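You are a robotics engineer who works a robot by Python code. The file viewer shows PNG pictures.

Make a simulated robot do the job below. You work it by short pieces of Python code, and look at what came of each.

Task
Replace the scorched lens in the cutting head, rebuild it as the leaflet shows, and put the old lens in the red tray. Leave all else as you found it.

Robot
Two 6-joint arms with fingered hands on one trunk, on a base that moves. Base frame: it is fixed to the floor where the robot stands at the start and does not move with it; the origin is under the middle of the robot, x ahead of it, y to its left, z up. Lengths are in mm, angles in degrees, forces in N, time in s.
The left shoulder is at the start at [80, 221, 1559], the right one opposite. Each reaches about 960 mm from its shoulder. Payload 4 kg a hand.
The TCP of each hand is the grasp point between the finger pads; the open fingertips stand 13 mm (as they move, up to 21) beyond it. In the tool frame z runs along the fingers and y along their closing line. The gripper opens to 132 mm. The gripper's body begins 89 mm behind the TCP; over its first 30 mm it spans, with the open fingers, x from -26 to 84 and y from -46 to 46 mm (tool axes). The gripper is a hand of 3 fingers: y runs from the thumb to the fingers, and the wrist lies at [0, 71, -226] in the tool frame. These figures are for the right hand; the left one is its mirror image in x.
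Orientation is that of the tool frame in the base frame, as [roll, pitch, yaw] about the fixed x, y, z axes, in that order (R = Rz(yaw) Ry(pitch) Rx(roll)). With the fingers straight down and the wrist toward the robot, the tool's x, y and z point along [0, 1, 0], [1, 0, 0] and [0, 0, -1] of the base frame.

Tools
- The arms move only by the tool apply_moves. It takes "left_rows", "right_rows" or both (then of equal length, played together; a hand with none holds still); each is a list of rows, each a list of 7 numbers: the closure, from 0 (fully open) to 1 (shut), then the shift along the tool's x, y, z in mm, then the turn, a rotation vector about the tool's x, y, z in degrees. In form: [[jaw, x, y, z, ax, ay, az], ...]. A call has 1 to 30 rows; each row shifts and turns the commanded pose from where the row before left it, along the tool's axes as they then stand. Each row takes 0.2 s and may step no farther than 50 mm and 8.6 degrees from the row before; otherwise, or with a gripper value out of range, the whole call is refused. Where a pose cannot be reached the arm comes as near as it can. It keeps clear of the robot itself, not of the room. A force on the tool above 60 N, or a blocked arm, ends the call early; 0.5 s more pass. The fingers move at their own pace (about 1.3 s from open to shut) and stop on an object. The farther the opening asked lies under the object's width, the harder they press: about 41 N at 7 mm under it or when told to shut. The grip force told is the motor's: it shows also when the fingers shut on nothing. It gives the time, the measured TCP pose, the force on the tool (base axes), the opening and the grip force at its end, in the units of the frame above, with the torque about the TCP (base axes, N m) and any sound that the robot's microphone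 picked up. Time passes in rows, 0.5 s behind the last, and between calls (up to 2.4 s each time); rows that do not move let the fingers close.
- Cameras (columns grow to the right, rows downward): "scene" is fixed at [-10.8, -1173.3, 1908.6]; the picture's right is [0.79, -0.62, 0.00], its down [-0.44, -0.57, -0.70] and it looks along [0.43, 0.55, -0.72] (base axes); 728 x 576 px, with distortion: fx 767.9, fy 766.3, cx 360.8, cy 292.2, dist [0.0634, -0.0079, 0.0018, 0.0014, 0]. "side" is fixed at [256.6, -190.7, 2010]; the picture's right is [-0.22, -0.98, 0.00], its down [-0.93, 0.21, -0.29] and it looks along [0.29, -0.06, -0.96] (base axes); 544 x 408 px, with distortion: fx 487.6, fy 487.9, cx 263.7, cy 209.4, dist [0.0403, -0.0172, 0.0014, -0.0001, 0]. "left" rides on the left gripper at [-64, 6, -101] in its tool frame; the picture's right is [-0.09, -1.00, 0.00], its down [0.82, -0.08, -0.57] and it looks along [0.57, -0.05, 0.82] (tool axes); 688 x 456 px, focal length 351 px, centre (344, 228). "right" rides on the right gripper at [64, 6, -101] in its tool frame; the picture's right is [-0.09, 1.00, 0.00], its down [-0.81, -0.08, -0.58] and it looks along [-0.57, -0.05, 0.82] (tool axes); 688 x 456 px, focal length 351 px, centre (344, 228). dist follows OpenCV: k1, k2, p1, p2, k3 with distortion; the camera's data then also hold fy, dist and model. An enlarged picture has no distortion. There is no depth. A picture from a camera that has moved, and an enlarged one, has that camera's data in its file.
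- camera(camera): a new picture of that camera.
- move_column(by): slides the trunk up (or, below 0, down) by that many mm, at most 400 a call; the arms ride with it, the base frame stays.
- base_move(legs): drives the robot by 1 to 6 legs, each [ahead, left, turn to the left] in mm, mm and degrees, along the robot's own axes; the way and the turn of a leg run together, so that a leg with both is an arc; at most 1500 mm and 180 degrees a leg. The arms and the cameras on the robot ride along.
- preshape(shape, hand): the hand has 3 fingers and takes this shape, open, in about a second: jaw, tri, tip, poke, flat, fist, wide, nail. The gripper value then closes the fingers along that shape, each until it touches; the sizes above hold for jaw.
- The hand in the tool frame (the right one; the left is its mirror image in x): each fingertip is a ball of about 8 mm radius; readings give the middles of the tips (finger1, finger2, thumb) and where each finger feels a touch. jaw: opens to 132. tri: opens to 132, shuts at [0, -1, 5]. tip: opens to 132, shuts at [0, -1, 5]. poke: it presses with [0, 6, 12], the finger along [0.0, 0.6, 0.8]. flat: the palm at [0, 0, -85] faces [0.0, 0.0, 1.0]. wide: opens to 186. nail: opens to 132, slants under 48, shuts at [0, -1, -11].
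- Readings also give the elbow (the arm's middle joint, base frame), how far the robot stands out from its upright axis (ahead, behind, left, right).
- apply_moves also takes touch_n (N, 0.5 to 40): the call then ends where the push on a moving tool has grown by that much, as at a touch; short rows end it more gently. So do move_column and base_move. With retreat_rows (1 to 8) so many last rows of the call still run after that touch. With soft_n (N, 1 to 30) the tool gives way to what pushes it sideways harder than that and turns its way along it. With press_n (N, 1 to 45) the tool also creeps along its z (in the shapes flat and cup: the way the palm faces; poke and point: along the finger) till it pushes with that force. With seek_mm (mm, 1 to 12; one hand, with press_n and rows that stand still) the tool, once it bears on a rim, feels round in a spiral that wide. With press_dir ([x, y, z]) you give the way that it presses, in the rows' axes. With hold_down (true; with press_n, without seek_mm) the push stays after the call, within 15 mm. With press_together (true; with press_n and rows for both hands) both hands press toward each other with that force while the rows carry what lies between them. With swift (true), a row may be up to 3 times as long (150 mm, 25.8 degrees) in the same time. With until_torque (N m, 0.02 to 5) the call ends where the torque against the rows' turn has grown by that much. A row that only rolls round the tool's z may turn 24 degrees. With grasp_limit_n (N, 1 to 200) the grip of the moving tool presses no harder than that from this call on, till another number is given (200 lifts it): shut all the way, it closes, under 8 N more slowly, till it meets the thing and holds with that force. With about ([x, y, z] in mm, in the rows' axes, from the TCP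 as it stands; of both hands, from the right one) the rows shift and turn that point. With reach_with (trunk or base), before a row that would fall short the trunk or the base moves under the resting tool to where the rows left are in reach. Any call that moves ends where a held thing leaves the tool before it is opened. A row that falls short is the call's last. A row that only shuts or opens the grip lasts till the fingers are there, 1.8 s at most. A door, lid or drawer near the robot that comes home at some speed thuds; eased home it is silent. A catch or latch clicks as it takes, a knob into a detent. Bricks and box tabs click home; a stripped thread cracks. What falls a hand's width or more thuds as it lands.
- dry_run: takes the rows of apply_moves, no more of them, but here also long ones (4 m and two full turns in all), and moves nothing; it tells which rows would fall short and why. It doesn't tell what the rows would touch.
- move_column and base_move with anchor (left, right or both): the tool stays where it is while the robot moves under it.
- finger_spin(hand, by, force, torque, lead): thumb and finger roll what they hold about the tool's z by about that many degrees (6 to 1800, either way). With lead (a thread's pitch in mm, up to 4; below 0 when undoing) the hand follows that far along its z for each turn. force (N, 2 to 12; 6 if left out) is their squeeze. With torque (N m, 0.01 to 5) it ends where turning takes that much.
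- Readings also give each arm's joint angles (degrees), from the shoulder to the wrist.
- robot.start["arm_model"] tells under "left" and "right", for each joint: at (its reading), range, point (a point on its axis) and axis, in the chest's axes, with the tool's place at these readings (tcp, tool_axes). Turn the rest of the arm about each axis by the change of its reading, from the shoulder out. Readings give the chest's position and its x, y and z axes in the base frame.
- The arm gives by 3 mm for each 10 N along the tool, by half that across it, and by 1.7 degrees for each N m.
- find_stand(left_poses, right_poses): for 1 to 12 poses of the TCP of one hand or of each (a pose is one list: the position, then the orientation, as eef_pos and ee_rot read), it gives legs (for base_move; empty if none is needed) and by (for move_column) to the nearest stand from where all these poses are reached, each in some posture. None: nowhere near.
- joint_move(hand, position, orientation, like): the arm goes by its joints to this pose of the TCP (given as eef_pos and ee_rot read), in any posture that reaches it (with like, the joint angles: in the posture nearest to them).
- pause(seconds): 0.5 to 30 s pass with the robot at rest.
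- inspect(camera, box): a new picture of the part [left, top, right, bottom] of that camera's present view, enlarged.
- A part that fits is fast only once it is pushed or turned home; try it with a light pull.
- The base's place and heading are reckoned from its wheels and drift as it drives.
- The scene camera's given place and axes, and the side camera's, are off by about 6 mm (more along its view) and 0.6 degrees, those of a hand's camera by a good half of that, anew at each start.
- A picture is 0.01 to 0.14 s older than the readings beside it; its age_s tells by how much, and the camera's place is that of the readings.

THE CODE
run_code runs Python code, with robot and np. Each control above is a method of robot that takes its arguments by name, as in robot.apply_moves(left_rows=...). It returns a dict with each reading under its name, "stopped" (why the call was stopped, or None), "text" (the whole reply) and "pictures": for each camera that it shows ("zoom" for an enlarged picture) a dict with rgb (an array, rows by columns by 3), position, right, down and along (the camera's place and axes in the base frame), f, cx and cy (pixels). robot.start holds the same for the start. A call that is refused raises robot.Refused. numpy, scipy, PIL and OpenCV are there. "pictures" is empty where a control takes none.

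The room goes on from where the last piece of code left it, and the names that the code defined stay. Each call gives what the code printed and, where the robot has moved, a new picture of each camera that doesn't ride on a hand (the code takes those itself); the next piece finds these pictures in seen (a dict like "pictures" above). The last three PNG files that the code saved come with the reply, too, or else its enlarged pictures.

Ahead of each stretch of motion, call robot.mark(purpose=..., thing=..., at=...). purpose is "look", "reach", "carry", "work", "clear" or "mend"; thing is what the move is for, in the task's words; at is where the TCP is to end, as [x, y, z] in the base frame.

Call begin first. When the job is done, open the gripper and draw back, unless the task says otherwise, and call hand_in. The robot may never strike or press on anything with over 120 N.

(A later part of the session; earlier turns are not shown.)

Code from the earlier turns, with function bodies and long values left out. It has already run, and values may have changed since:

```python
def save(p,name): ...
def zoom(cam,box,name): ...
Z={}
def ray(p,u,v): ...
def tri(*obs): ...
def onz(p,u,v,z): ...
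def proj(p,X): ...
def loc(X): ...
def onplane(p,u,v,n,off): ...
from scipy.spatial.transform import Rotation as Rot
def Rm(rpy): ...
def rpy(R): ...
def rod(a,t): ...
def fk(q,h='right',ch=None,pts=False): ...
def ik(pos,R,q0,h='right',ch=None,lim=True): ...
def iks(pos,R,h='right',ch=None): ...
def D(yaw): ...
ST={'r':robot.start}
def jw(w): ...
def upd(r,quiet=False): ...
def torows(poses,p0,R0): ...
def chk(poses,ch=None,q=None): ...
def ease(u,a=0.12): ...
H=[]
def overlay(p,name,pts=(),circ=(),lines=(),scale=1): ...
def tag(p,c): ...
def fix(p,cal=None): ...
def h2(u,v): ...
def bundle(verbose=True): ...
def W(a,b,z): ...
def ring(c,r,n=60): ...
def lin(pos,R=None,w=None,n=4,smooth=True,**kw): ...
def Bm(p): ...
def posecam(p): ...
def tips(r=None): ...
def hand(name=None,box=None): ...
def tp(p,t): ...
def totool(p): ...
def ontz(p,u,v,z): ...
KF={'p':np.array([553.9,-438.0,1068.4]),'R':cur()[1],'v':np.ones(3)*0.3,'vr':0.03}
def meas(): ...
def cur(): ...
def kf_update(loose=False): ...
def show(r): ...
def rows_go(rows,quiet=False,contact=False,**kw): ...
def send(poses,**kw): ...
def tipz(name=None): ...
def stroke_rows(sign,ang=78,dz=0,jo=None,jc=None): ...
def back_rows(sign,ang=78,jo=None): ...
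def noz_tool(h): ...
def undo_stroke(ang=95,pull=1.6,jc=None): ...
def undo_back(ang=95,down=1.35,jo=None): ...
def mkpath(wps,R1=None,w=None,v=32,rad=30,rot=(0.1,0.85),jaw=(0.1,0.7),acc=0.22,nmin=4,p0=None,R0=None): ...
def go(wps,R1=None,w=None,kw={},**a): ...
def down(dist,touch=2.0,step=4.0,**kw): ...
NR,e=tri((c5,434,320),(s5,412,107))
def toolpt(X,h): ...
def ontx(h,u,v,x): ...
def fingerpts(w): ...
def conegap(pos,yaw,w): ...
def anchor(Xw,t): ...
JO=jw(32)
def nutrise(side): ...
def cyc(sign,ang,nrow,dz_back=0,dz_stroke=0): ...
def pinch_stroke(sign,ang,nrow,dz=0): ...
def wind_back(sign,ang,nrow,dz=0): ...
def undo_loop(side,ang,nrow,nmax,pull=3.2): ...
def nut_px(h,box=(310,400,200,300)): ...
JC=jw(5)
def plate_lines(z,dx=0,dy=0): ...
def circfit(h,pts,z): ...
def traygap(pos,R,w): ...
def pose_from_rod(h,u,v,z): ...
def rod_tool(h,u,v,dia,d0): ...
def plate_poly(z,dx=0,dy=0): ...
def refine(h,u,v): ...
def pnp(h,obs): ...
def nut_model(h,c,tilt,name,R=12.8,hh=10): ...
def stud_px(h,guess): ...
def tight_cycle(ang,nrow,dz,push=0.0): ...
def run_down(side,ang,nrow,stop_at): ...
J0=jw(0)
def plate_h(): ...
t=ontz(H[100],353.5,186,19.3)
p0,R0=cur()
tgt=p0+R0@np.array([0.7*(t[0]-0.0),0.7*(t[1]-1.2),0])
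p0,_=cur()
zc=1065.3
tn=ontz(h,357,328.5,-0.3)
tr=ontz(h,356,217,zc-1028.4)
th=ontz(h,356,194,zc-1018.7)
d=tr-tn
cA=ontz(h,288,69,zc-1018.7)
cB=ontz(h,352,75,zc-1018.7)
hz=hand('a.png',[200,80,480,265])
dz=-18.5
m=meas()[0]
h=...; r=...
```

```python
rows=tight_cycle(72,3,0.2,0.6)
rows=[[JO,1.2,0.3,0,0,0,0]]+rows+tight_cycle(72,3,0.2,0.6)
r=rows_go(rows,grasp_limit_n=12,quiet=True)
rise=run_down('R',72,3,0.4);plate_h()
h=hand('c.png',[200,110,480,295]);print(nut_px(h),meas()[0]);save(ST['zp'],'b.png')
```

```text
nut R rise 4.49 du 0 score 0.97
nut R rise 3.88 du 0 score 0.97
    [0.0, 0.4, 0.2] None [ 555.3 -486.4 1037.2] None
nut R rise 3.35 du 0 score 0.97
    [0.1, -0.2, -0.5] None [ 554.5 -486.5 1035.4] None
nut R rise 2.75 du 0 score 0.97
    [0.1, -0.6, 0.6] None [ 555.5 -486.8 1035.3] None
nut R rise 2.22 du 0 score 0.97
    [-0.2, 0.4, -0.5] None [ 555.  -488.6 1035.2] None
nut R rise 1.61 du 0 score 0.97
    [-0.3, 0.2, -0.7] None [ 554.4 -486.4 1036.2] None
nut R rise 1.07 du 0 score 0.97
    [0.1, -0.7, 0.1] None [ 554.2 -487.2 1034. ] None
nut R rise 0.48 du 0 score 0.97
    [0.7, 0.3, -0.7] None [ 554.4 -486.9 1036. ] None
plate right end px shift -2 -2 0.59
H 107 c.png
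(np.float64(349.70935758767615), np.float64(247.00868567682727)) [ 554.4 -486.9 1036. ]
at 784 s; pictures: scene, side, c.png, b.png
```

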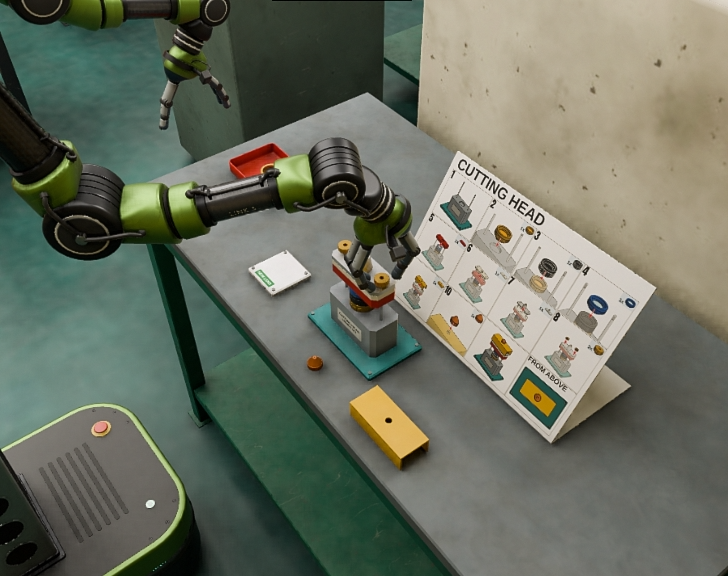

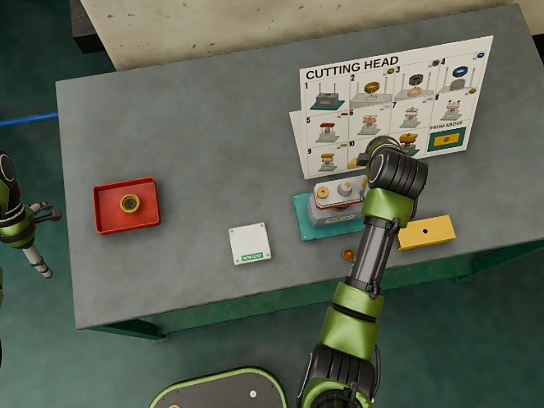

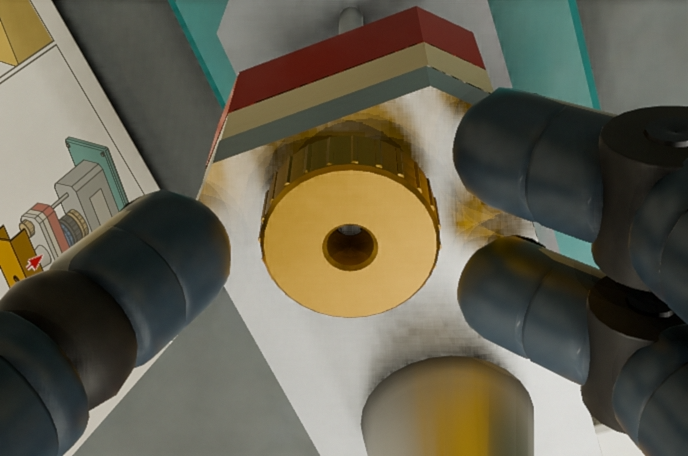

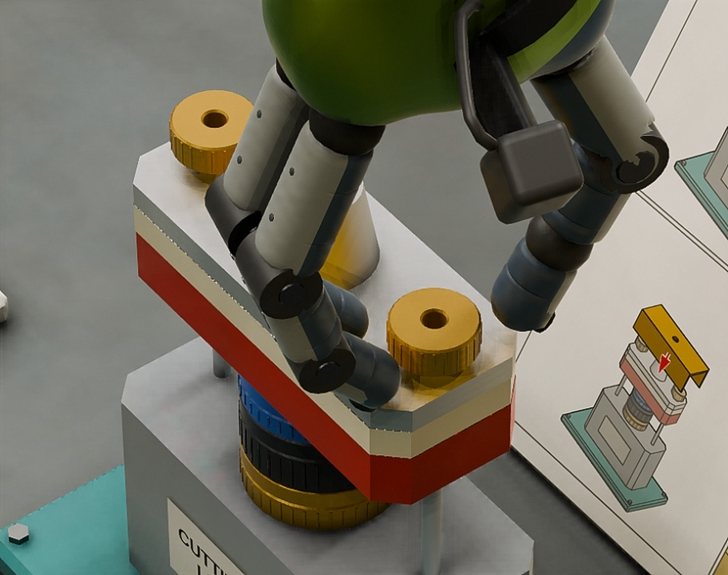

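```python
for k in range(4):
    r=rows_go([[JO,0.3 if k==0 else 0,0,0.25,0,0,-24]]*3+[[J0,0,0,0,0,0,0]]*2,grasp_limit_n=38,contact=True,quiet=True);T0=r['right_torque'][2]
    r=rows_go([[J0,0,0,0.0,0,0,6]]*12,until_torque=0.3,contact=True,quiet=True);print(k,T0,r['right_torque'],r['right_wrist_force'],r['right_ee_rot'],r['stopped'])
    if r['stopped'] or r['right_torque'][2]>0.25: break
    r=rows_go([[JO,0,0,0,0,0,0]],quiet=True);rise=nutrise('R')
    if rise<-0.25: break
show(ST['r'])
Z['c27']=tag(zoom('scene',[325,225,415,320],'b.png'),'scene')
h=hand('c.png',[200,110,480,295])
```

```text
0 -0.03 [0.03, 0.03, 0.05] [-1.9, -0.3, -0.5] [179.8, 0.1, -106.9] None
nut R rise 0.32 du 0 score 0.97
1 0.01 [0.09, 0.13, 0.02] [-6.3, -7.1, 0.1] [179.4, 0.0, -106.9] None
nut R rise 0.12 du 0 score 0.97
2 -0.05 [0.03, 0.09, 0.06] [-5.3, -0.1, -0.1] [179.7, -0.1, -106.8] None
nut R rise -0.05 du 0 score 0.97
3 0.06 [0.09, 0.1, -0.02] [8.8, -1.1, 0.1] [179.8, 0.0, -107.0] None
nut R rise 10.87 du -8 score 0.43
t 819.5 pos [562.5, -488.9, 1036.7] rot [-179.5, 0.0, -106.9] F [14.0, -0.9, 6.5] [11.61, 0.22, 6.67] T [-0.02, -0.08, 0.04] w 19.8 g 0.0
   tips [[12.2, -12.2, -7.7], [-12.7, 24.7, 4.8], [0.4, -3.7, -4.2]] touch None q [31.1, 15.0, 0.0, 86.9, 10.5, -62.5, 164.5] chest z 1582.3
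H 108 c.png
at 820 s; pictures: scene, side, b.png, c.png
```

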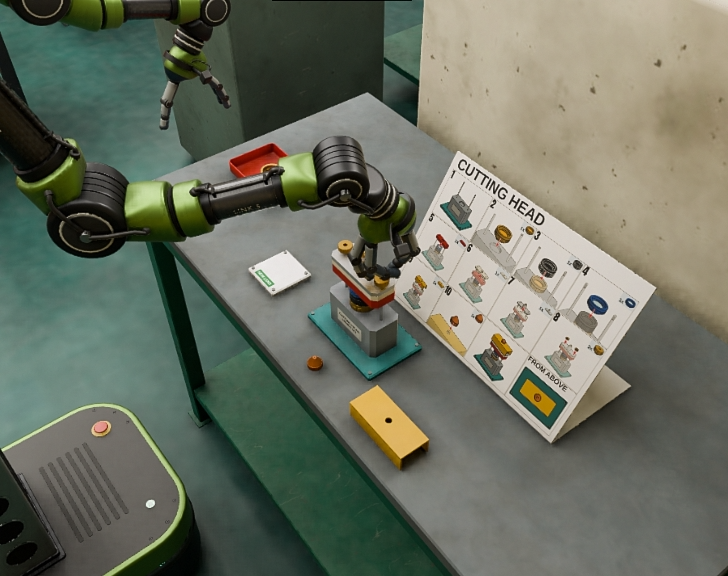

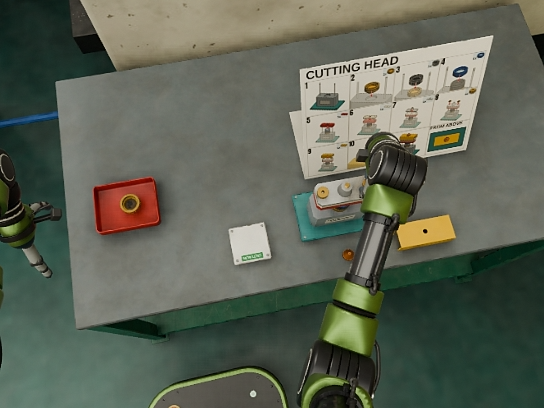

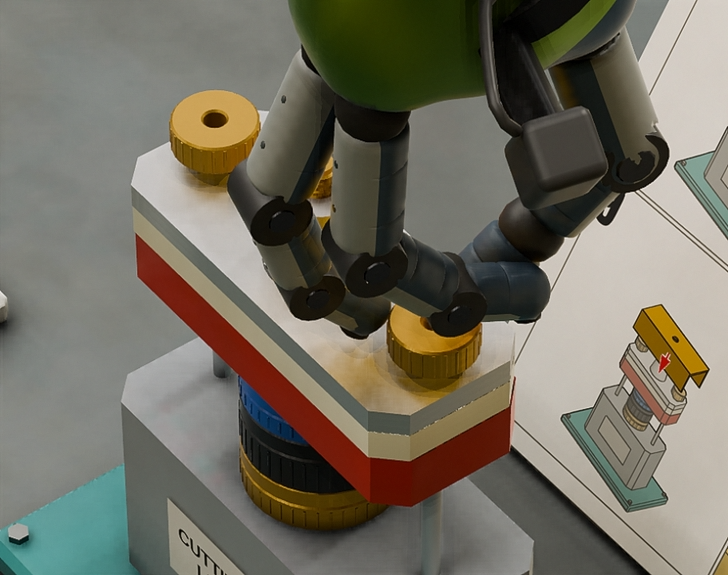

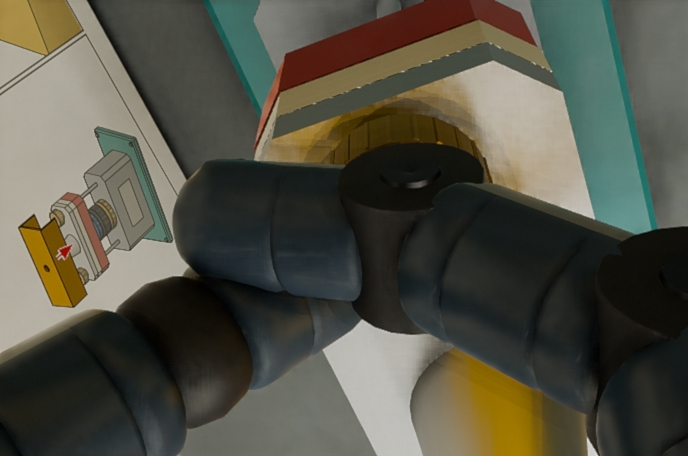

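```python
robot.mark(purpose='mend',thing='right thumb nut: free the fingers that slid over it',at=[NR[0],NR[1],1052])
r=rows_go([[JO,0,0,-4.5,0,0,0]]*4+[[jw(36),0,0,0,0,0,0]]*2,contact=True)
KF['v']+=1;kf_update();print(cur()[0])
nutrise('R');save(ST['zp'],'b.png');nutrise('L')
h=hand('c.png',[200,110,480,295])
```

```text
t 821.8 pos [555.2, -488.3, 1048.8] rot [179.8, 0.1, -107.0] F [-0.3, -0.7, 0.6] [0.0, 0.01, -0.29] T [0.02, 0.03, -0.01] w 36.4 g 0.1
   tips [[11.4, 26.2, 5.4], [-12.7, 24.7, 4.8], [0.0, -26.5, 3.6]] touch None q [31.3, 14.8, 0.0, 89.4, 10.2, -65.6, 164.7] chest z 1583.2
   est [ 555.9 -488.2 1050.1] [179.91, -0.01, -106.88] innov [-1.6 -0.2  0. ] [0.14, 0.06, -0.09]
[ 554.8 -488.4 1050.1]
nut R rise -0.19 du 0 score 0.96
nut L rise -0.03 du 0 score 0.9
H 109 c.png
at 822 s; pictures: scene, side, b.png, c.png
```

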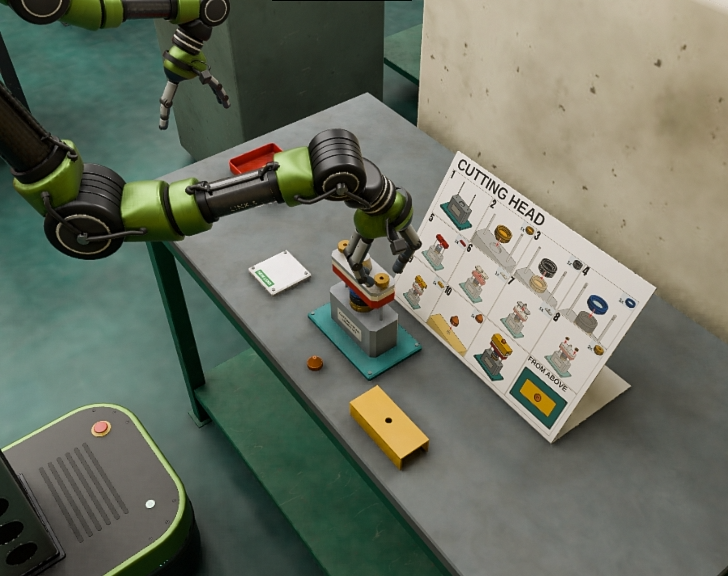

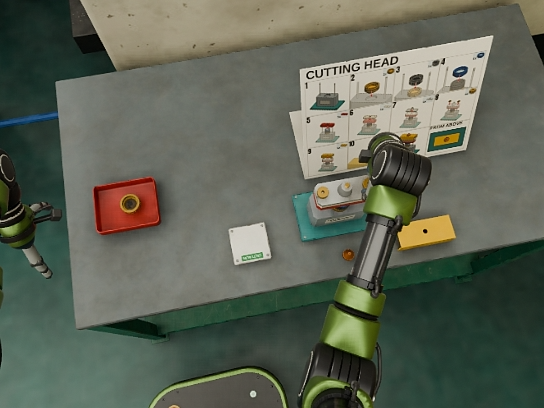

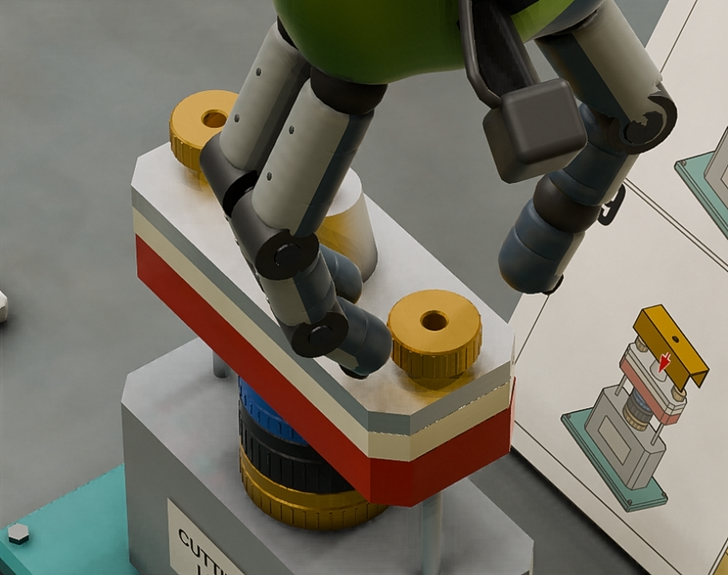

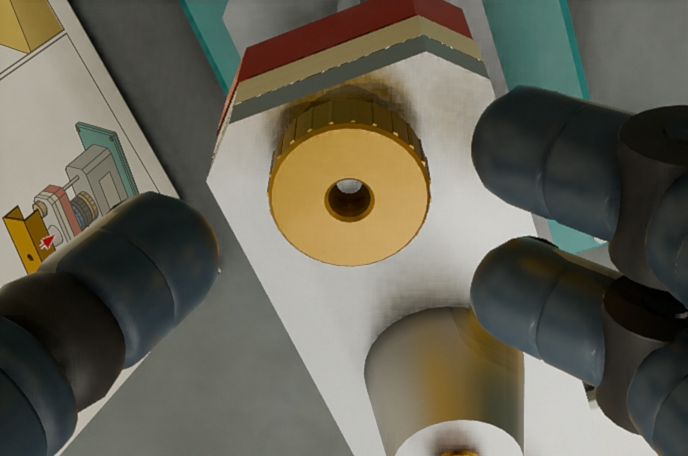

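```python
u,v=nut_px(H[109],(310,400,170,240));t=ontz(H[109],u,v,15.3);print(u,v,t)
anchor(NR-[0,0,0.2],t)
robot.mark(purpose='work',thing='right thumb nut: tighten it',at=[NR[0],NR[1],1032.6])
tgt=np.array([NR[0],NR[1],1032.6])-D(-35)@np.array([0.1,0.8,0])
p0,R0=cur();dl=R0.T@(tgt-p0)
rows=[[jw(34),0,0,0,0,0,-24]]*3
R1=R0@Rot.from_rotvec([0,0,np.radians(-72)]).as_matrix()
rows+=torows([(p0+(tgt-p0)*s,D(-35),jw(33)) for s in (0.3,0.7,1.0)],p0,R1)
r=rows_go(rows)
h=hand('a.png',[200,110,480,295]);u,v=nut_px(h);print(u,v,ontz(h,u,v,-1.6))
```

```text
348.9956357288333 199.77208806129374 [-0.1 -0.1 15.3]
anchored [ 554.3 -487.9 1049.4]
t 823.5 pos [555.6, -487.8, 1033.9] rot [180.0, -0.1, -35.0] F [0.0, 0.2, 0.0]  T [0.02, -0.02, 0.01] w 34.3 g 0.0
   tips [[11.9, 25.1, 5.1], [-12.7, 24.7, 4.8], [-0.3, -25.9, 4.2]] touch None q [36.9, 25.3, 0.0, 71.3, 40.3, -96.1, 92.6] chest z 1582.8
   est [ 554.8 -487.2 1032.8] [180.0, -0.0, -34.99] innov [ 0.5 -0.3  1.1] [-0.02, -0.02, 0.03]
H 110 a.png
347.7434611849252 260.690983538063 [-0.3 -0.2 -1.6]
at 823 s; pictures: scene, side, a.png
```

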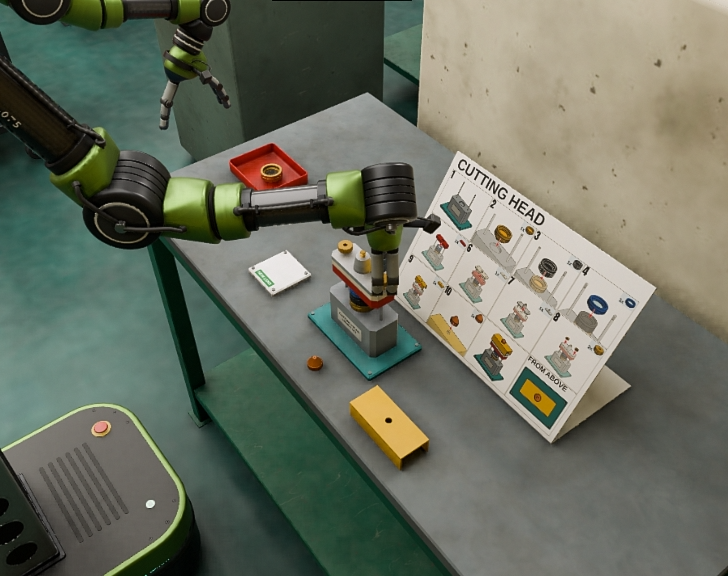

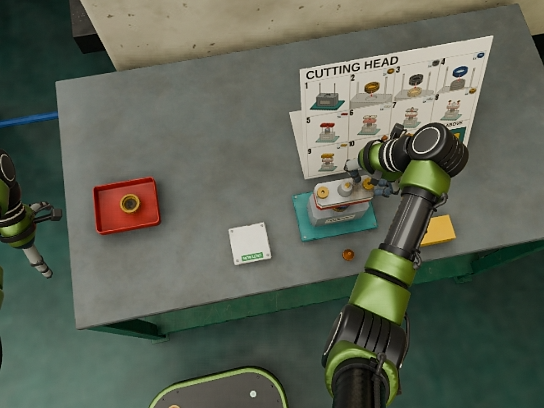

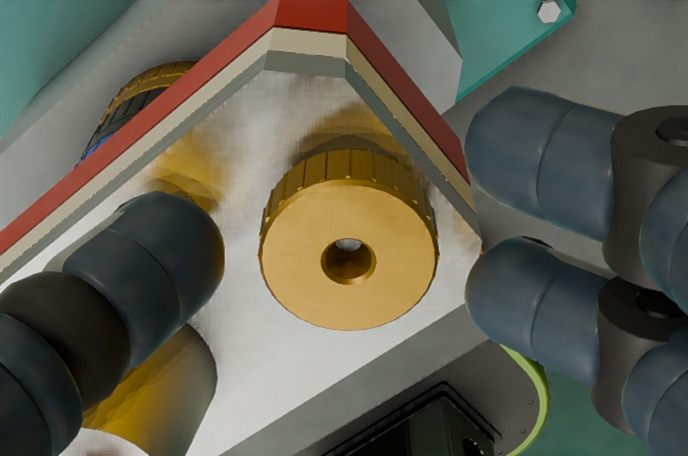

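```python
import inspect as _insp
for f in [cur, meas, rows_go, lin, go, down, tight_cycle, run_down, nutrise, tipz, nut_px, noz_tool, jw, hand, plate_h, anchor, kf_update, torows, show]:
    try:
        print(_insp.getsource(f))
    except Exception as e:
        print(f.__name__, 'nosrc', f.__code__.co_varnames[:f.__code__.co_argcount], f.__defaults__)
print(cur())
h=hand('rn_now',[200,110,480,295])
```

```text
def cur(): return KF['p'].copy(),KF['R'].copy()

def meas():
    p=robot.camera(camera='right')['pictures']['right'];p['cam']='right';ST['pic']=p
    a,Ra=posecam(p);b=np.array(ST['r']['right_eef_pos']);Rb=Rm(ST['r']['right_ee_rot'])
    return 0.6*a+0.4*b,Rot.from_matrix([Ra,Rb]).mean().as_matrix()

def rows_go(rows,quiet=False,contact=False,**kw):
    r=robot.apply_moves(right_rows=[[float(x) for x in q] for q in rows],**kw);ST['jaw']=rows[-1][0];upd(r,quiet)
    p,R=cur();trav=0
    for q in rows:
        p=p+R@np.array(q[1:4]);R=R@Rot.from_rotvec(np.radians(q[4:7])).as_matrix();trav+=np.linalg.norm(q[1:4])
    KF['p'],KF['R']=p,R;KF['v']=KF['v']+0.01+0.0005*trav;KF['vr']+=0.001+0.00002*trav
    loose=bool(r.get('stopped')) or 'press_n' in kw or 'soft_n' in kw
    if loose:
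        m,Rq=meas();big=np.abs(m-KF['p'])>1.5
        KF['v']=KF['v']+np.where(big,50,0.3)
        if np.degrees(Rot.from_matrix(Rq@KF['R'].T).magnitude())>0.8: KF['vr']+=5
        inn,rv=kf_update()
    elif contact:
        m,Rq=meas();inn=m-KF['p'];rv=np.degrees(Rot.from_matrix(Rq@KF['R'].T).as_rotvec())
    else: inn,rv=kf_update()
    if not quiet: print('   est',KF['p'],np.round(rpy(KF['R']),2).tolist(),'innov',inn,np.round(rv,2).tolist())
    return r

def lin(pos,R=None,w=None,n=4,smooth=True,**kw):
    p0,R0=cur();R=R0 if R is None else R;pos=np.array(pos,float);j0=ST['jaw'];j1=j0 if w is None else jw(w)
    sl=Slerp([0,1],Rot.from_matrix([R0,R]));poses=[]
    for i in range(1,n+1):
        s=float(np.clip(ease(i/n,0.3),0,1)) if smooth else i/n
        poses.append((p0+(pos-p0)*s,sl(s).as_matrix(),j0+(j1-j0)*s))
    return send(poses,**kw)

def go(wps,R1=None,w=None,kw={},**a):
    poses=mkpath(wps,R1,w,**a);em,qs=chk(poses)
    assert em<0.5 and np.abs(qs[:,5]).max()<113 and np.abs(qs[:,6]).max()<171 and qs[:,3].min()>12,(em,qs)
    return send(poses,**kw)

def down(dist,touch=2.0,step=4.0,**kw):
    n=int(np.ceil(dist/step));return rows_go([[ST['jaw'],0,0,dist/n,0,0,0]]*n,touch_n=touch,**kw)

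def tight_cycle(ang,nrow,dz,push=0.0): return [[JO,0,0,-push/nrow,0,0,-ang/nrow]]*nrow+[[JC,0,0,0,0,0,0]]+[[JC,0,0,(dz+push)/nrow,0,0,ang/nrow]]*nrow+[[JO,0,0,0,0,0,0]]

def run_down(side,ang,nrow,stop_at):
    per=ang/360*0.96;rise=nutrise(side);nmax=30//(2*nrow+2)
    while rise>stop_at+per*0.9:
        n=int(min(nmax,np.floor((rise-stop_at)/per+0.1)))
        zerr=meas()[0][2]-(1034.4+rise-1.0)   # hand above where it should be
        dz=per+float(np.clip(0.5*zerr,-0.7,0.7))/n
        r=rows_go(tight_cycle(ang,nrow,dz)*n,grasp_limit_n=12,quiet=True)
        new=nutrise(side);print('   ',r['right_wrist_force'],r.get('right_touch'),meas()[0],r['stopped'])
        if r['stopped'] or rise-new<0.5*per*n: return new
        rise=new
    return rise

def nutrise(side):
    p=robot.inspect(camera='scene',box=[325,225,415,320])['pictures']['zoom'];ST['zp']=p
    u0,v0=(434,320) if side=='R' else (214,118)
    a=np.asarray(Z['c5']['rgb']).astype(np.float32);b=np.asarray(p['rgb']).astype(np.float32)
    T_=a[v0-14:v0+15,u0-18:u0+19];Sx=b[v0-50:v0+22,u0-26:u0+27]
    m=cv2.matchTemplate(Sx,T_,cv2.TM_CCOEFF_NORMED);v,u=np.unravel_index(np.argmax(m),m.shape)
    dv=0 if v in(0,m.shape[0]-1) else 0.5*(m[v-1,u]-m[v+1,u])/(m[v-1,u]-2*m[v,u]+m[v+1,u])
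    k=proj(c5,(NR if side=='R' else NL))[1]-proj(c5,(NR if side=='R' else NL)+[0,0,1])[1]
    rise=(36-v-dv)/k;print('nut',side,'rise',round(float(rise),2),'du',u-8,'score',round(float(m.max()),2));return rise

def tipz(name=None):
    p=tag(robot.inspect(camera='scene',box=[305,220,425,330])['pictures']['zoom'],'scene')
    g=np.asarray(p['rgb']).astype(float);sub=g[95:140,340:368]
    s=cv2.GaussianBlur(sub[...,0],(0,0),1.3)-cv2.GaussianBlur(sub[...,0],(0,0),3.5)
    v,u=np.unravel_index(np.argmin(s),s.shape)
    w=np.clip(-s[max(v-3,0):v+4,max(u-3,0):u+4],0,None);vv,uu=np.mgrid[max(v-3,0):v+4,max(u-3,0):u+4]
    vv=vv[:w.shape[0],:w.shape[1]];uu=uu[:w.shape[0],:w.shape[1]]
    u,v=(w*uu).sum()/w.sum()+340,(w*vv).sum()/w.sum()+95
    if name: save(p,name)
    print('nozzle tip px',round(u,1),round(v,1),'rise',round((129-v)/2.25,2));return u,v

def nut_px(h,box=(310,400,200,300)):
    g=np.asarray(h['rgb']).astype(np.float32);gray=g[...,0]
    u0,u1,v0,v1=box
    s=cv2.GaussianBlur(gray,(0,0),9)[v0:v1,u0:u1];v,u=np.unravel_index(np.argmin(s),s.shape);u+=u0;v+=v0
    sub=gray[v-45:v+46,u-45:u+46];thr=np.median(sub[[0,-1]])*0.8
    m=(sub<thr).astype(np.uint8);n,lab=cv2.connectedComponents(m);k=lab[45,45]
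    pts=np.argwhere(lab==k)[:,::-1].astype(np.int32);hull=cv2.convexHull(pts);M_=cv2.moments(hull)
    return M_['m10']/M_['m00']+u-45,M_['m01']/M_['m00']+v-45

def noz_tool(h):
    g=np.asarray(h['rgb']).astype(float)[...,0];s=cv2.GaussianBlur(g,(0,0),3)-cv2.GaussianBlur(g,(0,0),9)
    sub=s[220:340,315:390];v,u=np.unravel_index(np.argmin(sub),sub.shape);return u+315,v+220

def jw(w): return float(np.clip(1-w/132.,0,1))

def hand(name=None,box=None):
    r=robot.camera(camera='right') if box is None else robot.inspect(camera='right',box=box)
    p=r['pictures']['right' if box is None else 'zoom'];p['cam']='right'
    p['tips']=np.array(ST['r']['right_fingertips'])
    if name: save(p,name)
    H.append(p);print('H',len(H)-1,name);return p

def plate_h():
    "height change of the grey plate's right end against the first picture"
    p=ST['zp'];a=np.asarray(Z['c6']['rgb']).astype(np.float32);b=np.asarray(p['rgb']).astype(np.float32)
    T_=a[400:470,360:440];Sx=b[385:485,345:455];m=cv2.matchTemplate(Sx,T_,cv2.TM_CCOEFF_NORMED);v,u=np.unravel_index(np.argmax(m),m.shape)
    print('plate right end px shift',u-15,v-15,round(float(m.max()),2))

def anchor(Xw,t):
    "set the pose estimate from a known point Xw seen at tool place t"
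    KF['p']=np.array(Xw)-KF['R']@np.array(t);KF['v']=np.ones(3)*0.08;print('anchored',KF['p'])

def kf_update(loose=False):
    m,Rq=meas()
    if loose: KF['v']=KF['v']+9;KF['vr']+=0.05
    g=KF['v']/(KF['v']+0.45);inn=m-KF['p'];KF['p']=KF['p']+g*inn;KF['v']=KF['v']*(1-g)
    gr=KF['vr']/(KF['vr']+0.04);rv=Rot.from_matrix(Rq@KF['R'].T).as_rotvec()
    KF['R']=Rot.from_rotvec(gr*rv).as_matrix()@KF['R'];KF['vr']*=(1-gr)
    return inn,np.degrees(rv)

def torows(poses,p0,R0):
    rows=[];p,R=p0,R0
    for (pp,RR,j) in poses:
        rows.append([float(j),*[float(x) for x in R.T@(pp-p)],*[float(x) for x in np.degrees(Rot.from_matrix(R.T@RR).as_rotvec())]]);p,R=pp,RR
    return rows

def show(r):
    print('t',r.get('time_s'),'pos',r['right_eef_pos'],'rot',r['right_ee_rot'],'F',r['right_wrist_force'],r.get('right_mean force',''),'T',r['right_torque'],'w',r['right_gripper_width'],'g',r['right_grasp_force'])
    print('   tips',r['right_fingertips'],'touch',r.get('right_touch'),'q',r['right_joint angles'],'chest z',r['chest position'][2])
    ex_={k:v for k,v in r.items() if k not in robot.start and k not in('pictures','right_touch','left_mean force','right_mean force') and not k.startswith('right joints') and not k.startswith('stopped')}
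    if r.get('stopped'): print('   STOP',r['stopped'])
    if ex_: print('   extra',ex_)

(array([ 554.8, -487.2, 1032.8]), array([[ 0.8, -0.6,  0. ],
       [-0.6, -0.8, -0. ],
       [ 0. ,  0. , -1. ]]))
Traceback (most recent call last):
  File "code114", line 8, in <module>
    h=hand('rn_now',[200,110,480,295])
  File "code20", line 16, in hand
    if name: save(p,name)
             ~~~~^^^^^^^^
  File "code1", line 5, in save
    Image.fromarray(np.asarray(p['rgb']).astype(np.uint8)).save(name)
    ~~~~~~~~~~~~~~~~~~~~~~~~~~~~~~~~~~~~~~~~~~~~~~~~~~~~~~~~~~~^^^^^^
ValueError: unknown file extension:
at 823 s; pictures: 852_zoom.png
```

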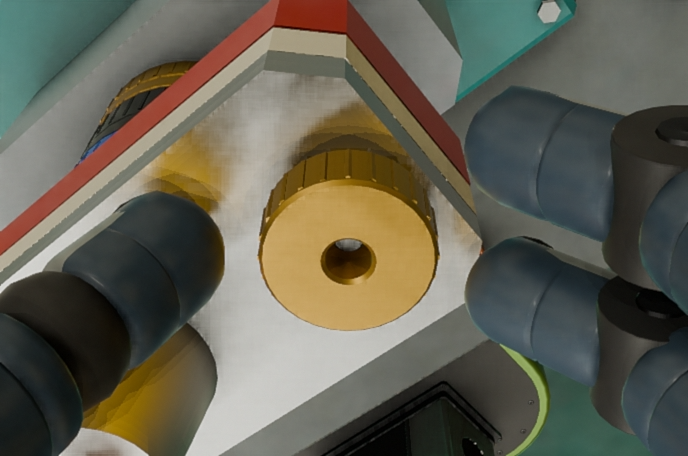

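```python
robot.mark(purpose='work',thing='right thumb nut: tighten it',at=[554.5,-487.5,1032.6])
r=rows_go([[JC,0,0,0,0,0,0]],grasp_limit_n=27,contact=True)
print(r['right_torque'])
r=rows_go([[JC,0,0,0.012,0,0,4.5]]*16,until_torque=0.25,contact=True)
h=hand('rn_t1.png',[200,110,480,295])
```

```text
t 824.6 pos [555.2, -485.7, 1032.7] rot [179.9, 0.0, -34.7] F [1.7, 1.5, -0.4] [0.9, 1.59, 0.04] T [0.01, 0.02, 0.06] w 19.6 g 26.8
   tips [[11.7, 14.0, 3.9], [-12.0, 14.7, 4.3], [0.4, -16.2, 1.5]] touch [[6.8, 10.6, 4.1], [-8.8, 10.6, 3.9], [1.2, -9.4, 2.0]] q [36.8, 25.2, 0.0, 71.3, 40.3, -96.1, 92.5] chest z 1582.7
   est [ 554.8 -487.2 1032.8] [180.0, -0.0, -34.99] innov [ 0.2  2.2 -0.6] [-0.0, 0.13, 0.23]
[0.01, 0.02, 0.06]
t 829.2 pos [555.3, -487.1, 1032.6] rot [179.9, -0.1, -106.7] F [2.5, -3.2, 1.4]  T [-0.02, 0.01, 0.24] w 19.3 g 26.4
   tips [[11.7, 14.0, 3.9], [-12.0, 14.7, 4.3], [0.4, -16.2, 1.5]] touch [[7.0, 11.2, 4.1], [-8.7, 11.2, 3.7], [0.6, -9.1, 1.6]] q [31.2, 14.4, 0.0, 87.2, 10.4, -62.8, 163.8] chest z 1582.9
   est [ 554.8 -487.2 1032.6] [-180.0, -0.0, -106.99] innov [ 0.7 -0.3 -0.4] [-0.07, 0.16, 0.38]
H 111 rn_t1.png
at 829 s; pictures: scene, side, rn_t1.png
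```

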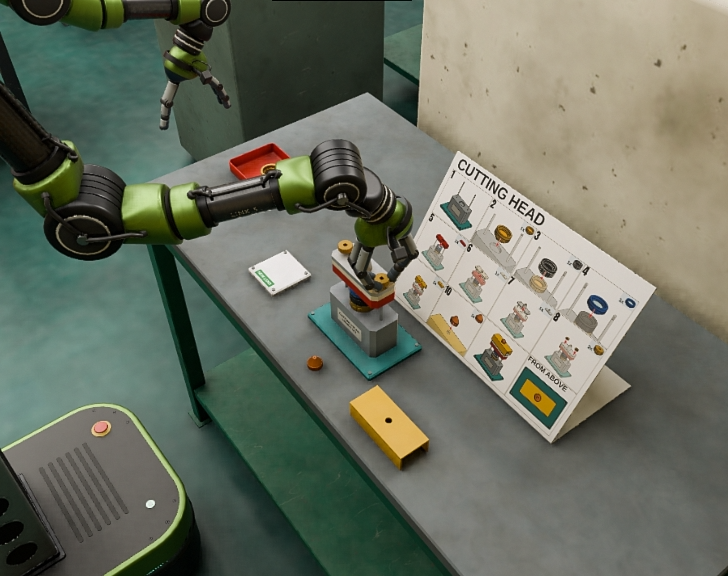

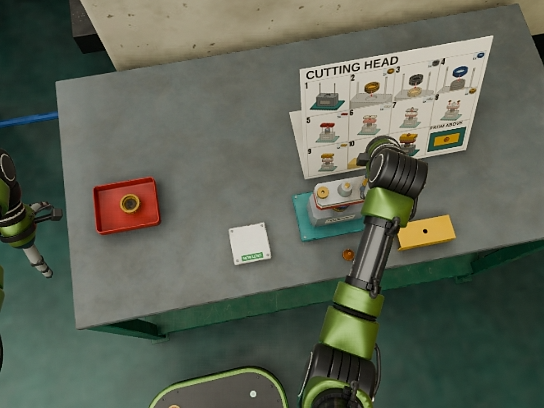

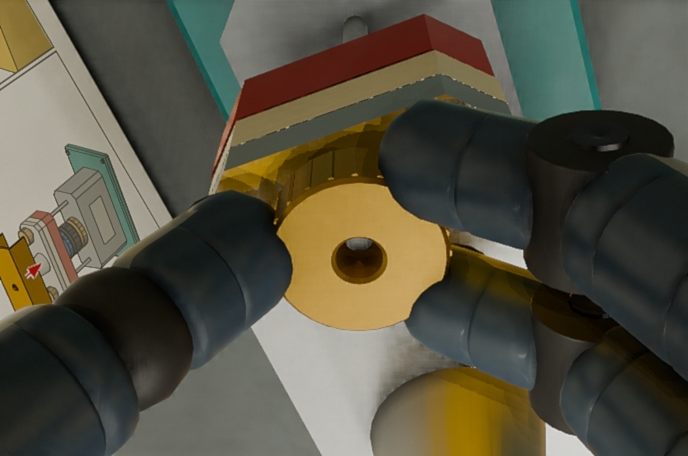

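```python
JO=jw(32)
r=rows_go([[JO,0,0,0,0,0,0]]+[[JO,0,0,0,0,0,-12]]*3+[[JC,0,0,0,0,0,0]],grasp_limit_n=30,contact=True)
print(r['right_torque'])
r=rows_go([[JC,0,0,0.008,0,0,3.0]]*12,until_torque=0.3,contact=True)
h=hand('rn_t2.png',[200,110,480,295])
```

```text
t 833.0 pos [556.1, -487.6, 1033.2] rot [179.6, 0.2, -71.2] F [0.7, -0.8, -0.1]  T [-0.01, 0.07, 0.02] w 15.7 g 20.8
   tips [[11.9, 13.6, 5.1], [-11.0, 16.3, 5.9], [0.3, -16.2, 3.2]] touch [[7.2, 11.2, 5.1], [-10.1, 10.1, 5.8], [-0.8, -10.8, 3.0]] q [35.3, 18.5, 0.0, 81.5, 32.3, -76.2, 124.8] chest z 1583.6
   est [ 554.8 -487.2 1032.6] [-180.0, -0.0, -70.99] innov [ 1.9 -0.5  0.5] [0.04, 0.39, -0.21]
[-0.01, 0.07, 0.02]
t 836.7 pos [556.0, -489.7, 1032.4] rot [179.9, -0.2, -106.3] F [1.5, -4.9, -0.5]  T [0.01, 0.06, 0.28] w 15.5 g 30.0
   tips [[11.9, 11.5, 4.3], [-12.5, 14.9, 4.6], [0.2, -14.9, 2.5]] touch [[8.6, 8.0, 4.1], [-7.8, 10.6, 5.0], [0.8, -10.1, 2.9]] q [31.3, 14.5, 0.0, 87.1, 10.6, -62.8, 163.5] chest z 1582.9
   est [ 554.8 -487.2 1032.5] [-180.0, -0.0, -106.99] innov [ 0.3 -2.3  0.7] [-0.12, 0.16, 0.67]
H 112 rn_t2.png
at 837 s; pictures: scene, side, rn_t2.png
```

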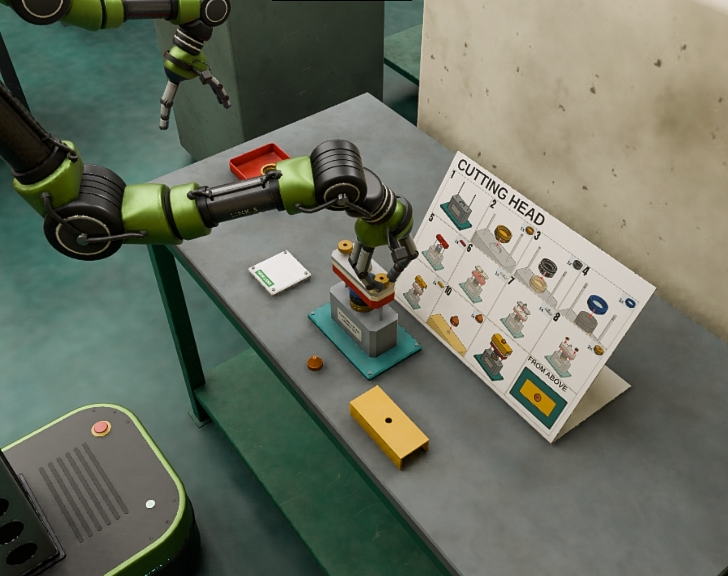

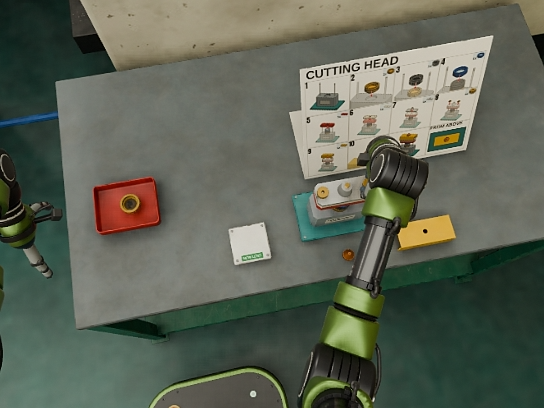

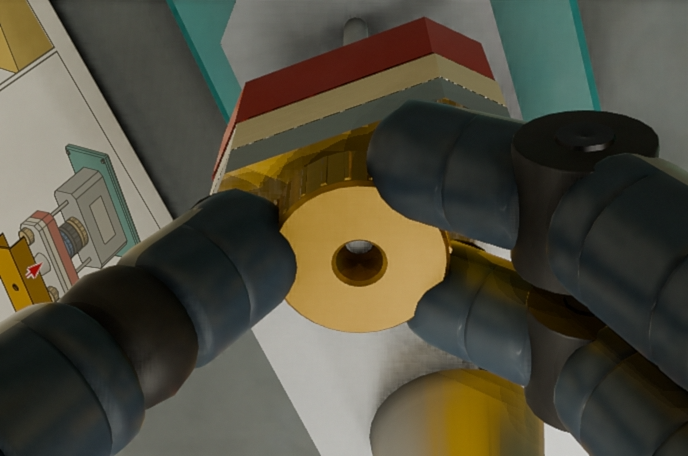

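```python
robot.mark(purpose='clear',thing='right thumb nut',at=[554.8,-487.2,1032.6])
r=rows_go([[jw(34),0,0,0,0,0,0]])
nutrise('R');plate_h();save(ST['zp'],'rn_done.png')
h=hand('rn_open.png',[200,110,480,295])
```

```text
t 838.8 pos [555.5, -489.4, 1032.6] rot [179.7, -0.1, -106.1] F [-0.3, 0.2, 0.5] [0.35, -0.4, 0.2] T [0.04, 0.02, -0.04] w 35.2 g 0.0
   tips [[12.9, 25.5, 4.3], [-12.0, 25.5, 4.8], [0.6, -25.6, 3.9]] touch None q [31.4, 14.7, 0.0, 86.8, 10.9, -63.0, 163.1] chest z 1582.0
   est [ 554.7 -487.6 1032.6] [179.92, -0.02, -106.77] innov [-0.4 -1.9  0.3] [0.01, 0.35, 0.93]
nut R rise -0.35 du 0 score 0.98
plate right end px shift 15 3 0.56
H 113 rn_open.png
at 839 s; pictures: scene, side, rn_done.png, rn_open.png
```

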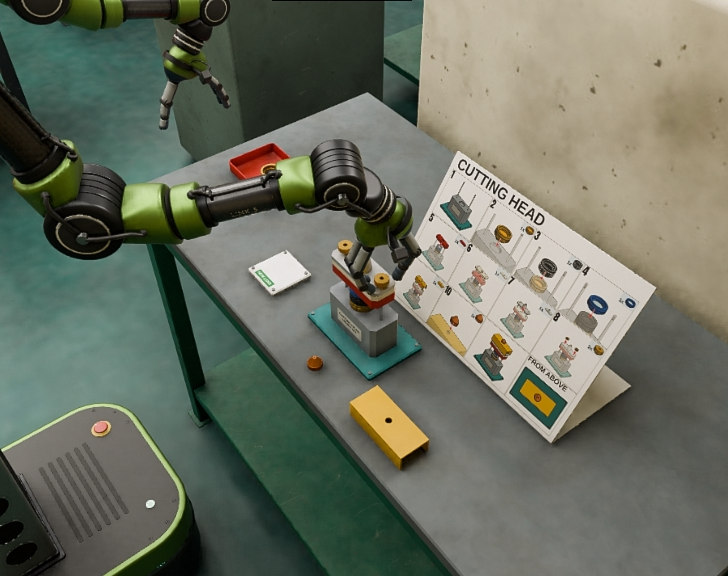

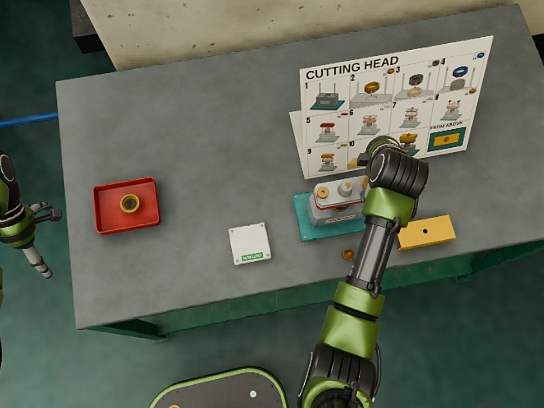

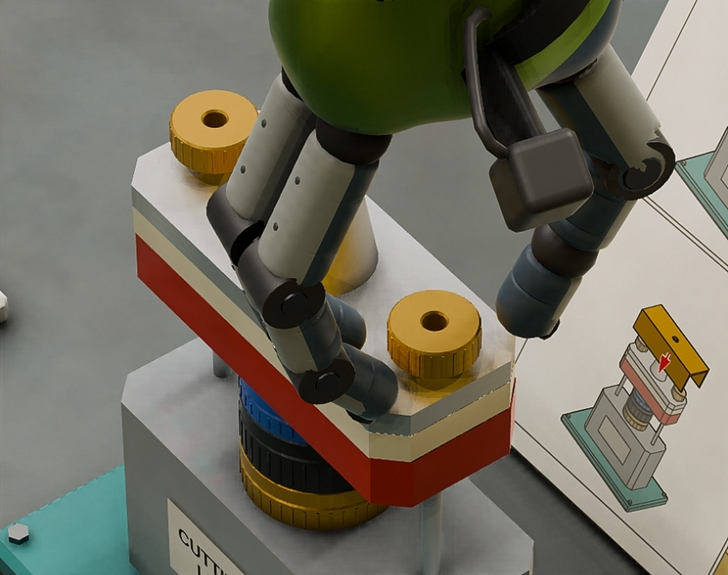

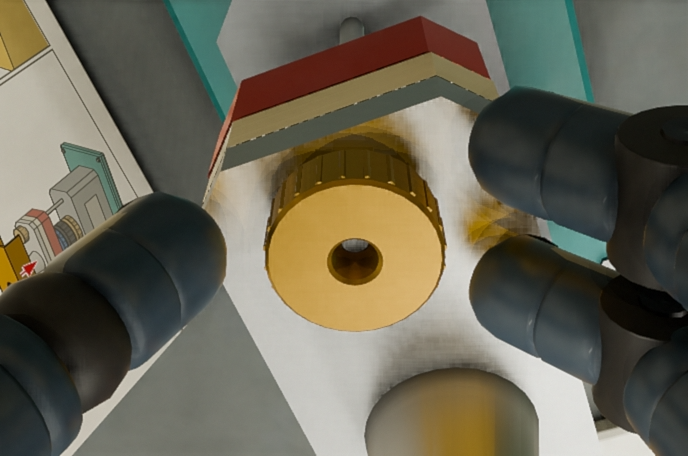

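```python
robot.mark(purpose='reach',thing='left thumb nut',at=[556.6,-387.0,1032.6])
p0,_=cur()
tg=np.array([556.6,-387.0,0])-D(-52)@np.array([0,0.6,0]);tg[2]=1050
r=go([[p0[0],p0[1],1082],[tg[0],tg[1],1082],tg],D(-52),w=34,rad=22,v=22,rot=(0.2,0.8))
h=hand('ln_a.png',[200,110,480,295])
```

```text
t 843.1 pos [558.2, -384.8, 1051.0] rot [179.9, -0.3, -52.4] F [0.0, -0.4, -0.4]  T [0.03, 0.03, -0.01] w 34.7 g 0.0
   tips [[11.9, 25.6, 5.6], [-12.0, 25.5, 4.8], [0.6, -25.6, 3.9]] touch None q [26.2, 13.7, 0.0, 91.2, 35.2, -85.3, 119.3] chest z 1582.0
   est [ 557.3 -386.3 1050.1] [179.97, -0.07, -52.09] innov [0.8 1.2 0.5] [-0.26, -0.07, -0.33]
H 114 ln_a.png
at 843 s; pictures: scene, side, ln_a.png
```

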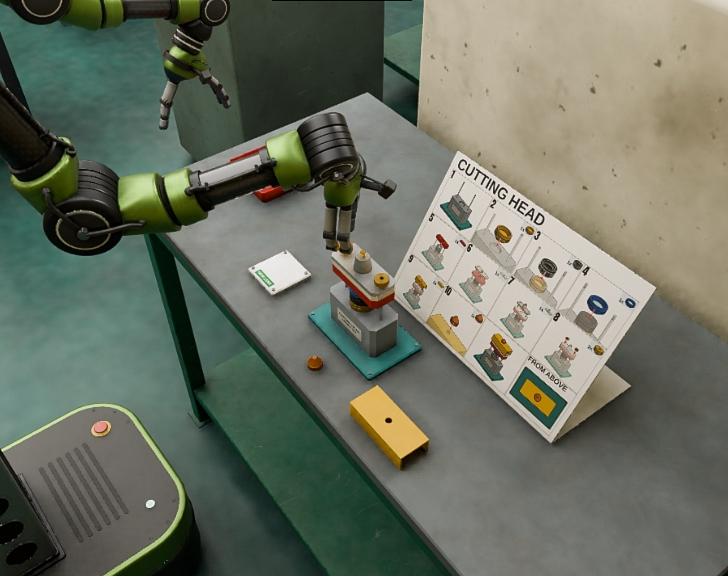

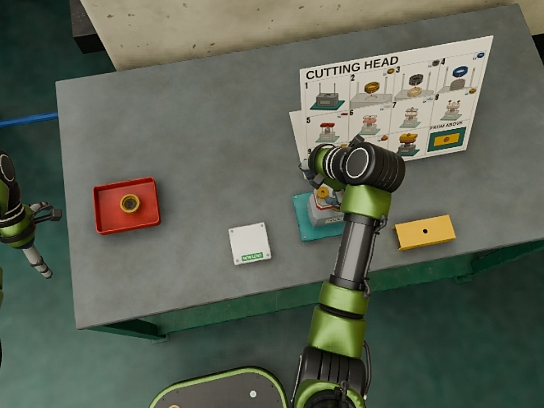

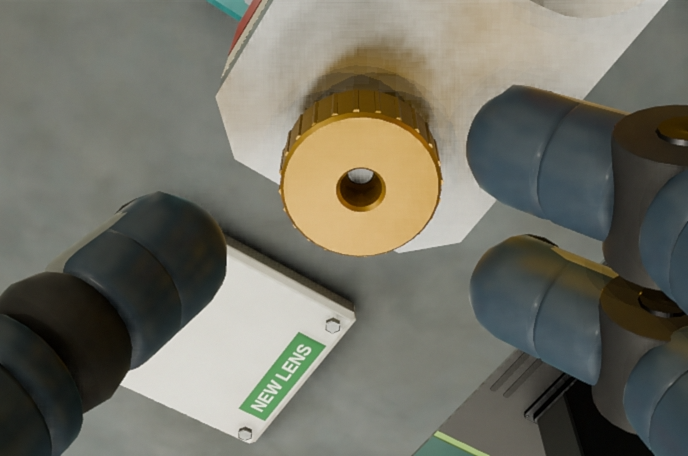

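```python
h=H[114]
u,v=nut_px(h,(330,390,160,220));print(u,v)
t=ontz(h,u,v,cur()[0][2]-1034.3);print(t)
u2,v2=nut_px(H[113]);print(u2,v2,ontz(H[113],u2,v2,-1.5))
u2,v2=nut_px(H[111]);print(u2,v2,ontz(H[111],u2,v2,-1.5))
```

```text
360.27586547972305 188.81632047477746
[ 1.4  1.8 15.8]
354.53268292682924 261.2613008130081 [-0.5  0.7 -1.5]
358.60949377324926 259.99894873038977 [-0.3  1.3 -1.5]
at 843 s; pictures: none, as the robot has not moved
```

```python
p0,R0=cur()
tg=p0+R0@np.array([1.0,0.6,0]);tg[2]=1032.3
r=lin(tg,D(-52),w=32,n=4)
h=hand('ln_b.png',[200,110,480,295]);u,v=nut_px(h);t=ontz(h,u,v,cur()[0][2]-1034.3);print(t)
if np.hypot(t[0],t[1]-0.9)<1.6:
    robot.mark(purpose='work',thing='left thumb nut: tighten it',at=[556.6,-387.0,1032.4])
    r=rows_go([[JC,0,0,0,0,0,0]],grasp_limit_n=27,contact=True)
    r=rows_go([[JC,0,0,0.012,0,0,4.8]]*10,until_torque=0.27,contact=True)
    h=hand('ln_t1.png',[200,110,480,295])
```

```text
t 844.2 pos [557.2, -386.2, 1035.0] rot [179.9, -0.2, -52.4] F [0.4, 0.3, -1.0]  T [-0.02, 0.0, 0.01] w 31.9 g 0.1
   tips [[12.5, 23.9, 4.4], [-12.2, 24.3, 5.0], [-0.2, -25.3, 4.5]] touch None q [26.3, 13.5, 0.0, 88.6, 35.4, -83.1, 117.6] chest z 1582.0
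   est [ 557.6 -387.4 1032.7] [179.97, -0.04, -52.09] innov [0.4 0.1 1.6] [-0.22, -0.01, -0.41]
H 115 ln_b.png
[ 0.9  1.5 -1.6]
t 845.2 pos [560.1, -385.4, 1032.0] rot [179.8, -0.2, -52.4] F [-0.6, 0.7, -0.2] [0.07, 0.09, 0.24] T [-0.04, 0.04, -0.02] w 18.5 g 18.7
   tips [[12.1, 14.9, 5.1], [-11.5, 16.1, 4.3], [0.2, -14.5, 3.0]] touch [[7.7, 10.6, 3.9], [-7.8, 12.5, 4.1], [0.2, -8.7, 3.0]] q [26.2, 13.5, 0.0, 88.4, 35.4, -82.9, 117.6] chest z 1583.5
   est [ 557.6 -387.4 1032.7] [179.97, -0.04, -52.09] innov [ 1.9  1.9 -0.7] [-0.27, 0.1, -0.27]
t 849.4 pos [559.8, -387.3, 1031.9] rot [-179.9, 0.1, -100.0] F [0.4, -2.0, -0.5]  T [-0.02, 0.06, 0.2] w 18.5 g 27.4
   tips [[12.3, 13.4, 3.9], [-11.7, 14.6, 3.2], [0.1, -14.9, 2.2]] touch [[8.0, 10.6, 3.7], [-7.8, 11.4, 4.4], [1.2, -9.8, 2.8]] q [20.9, 8.4, 0.0, 95.0, 8.0, -63.9, 168.2] chest z 1582.1
   est [ 557.6 -387.4 1032.6] [-179.99, -0.05, -100.09] innov [ 1.2 -0.  -1.2] [0.18, -0.07, 0.09]
H 116 ln_t1.png
at 849 s; pictures: scene, side, ln_b.png, ln_t1.png
```

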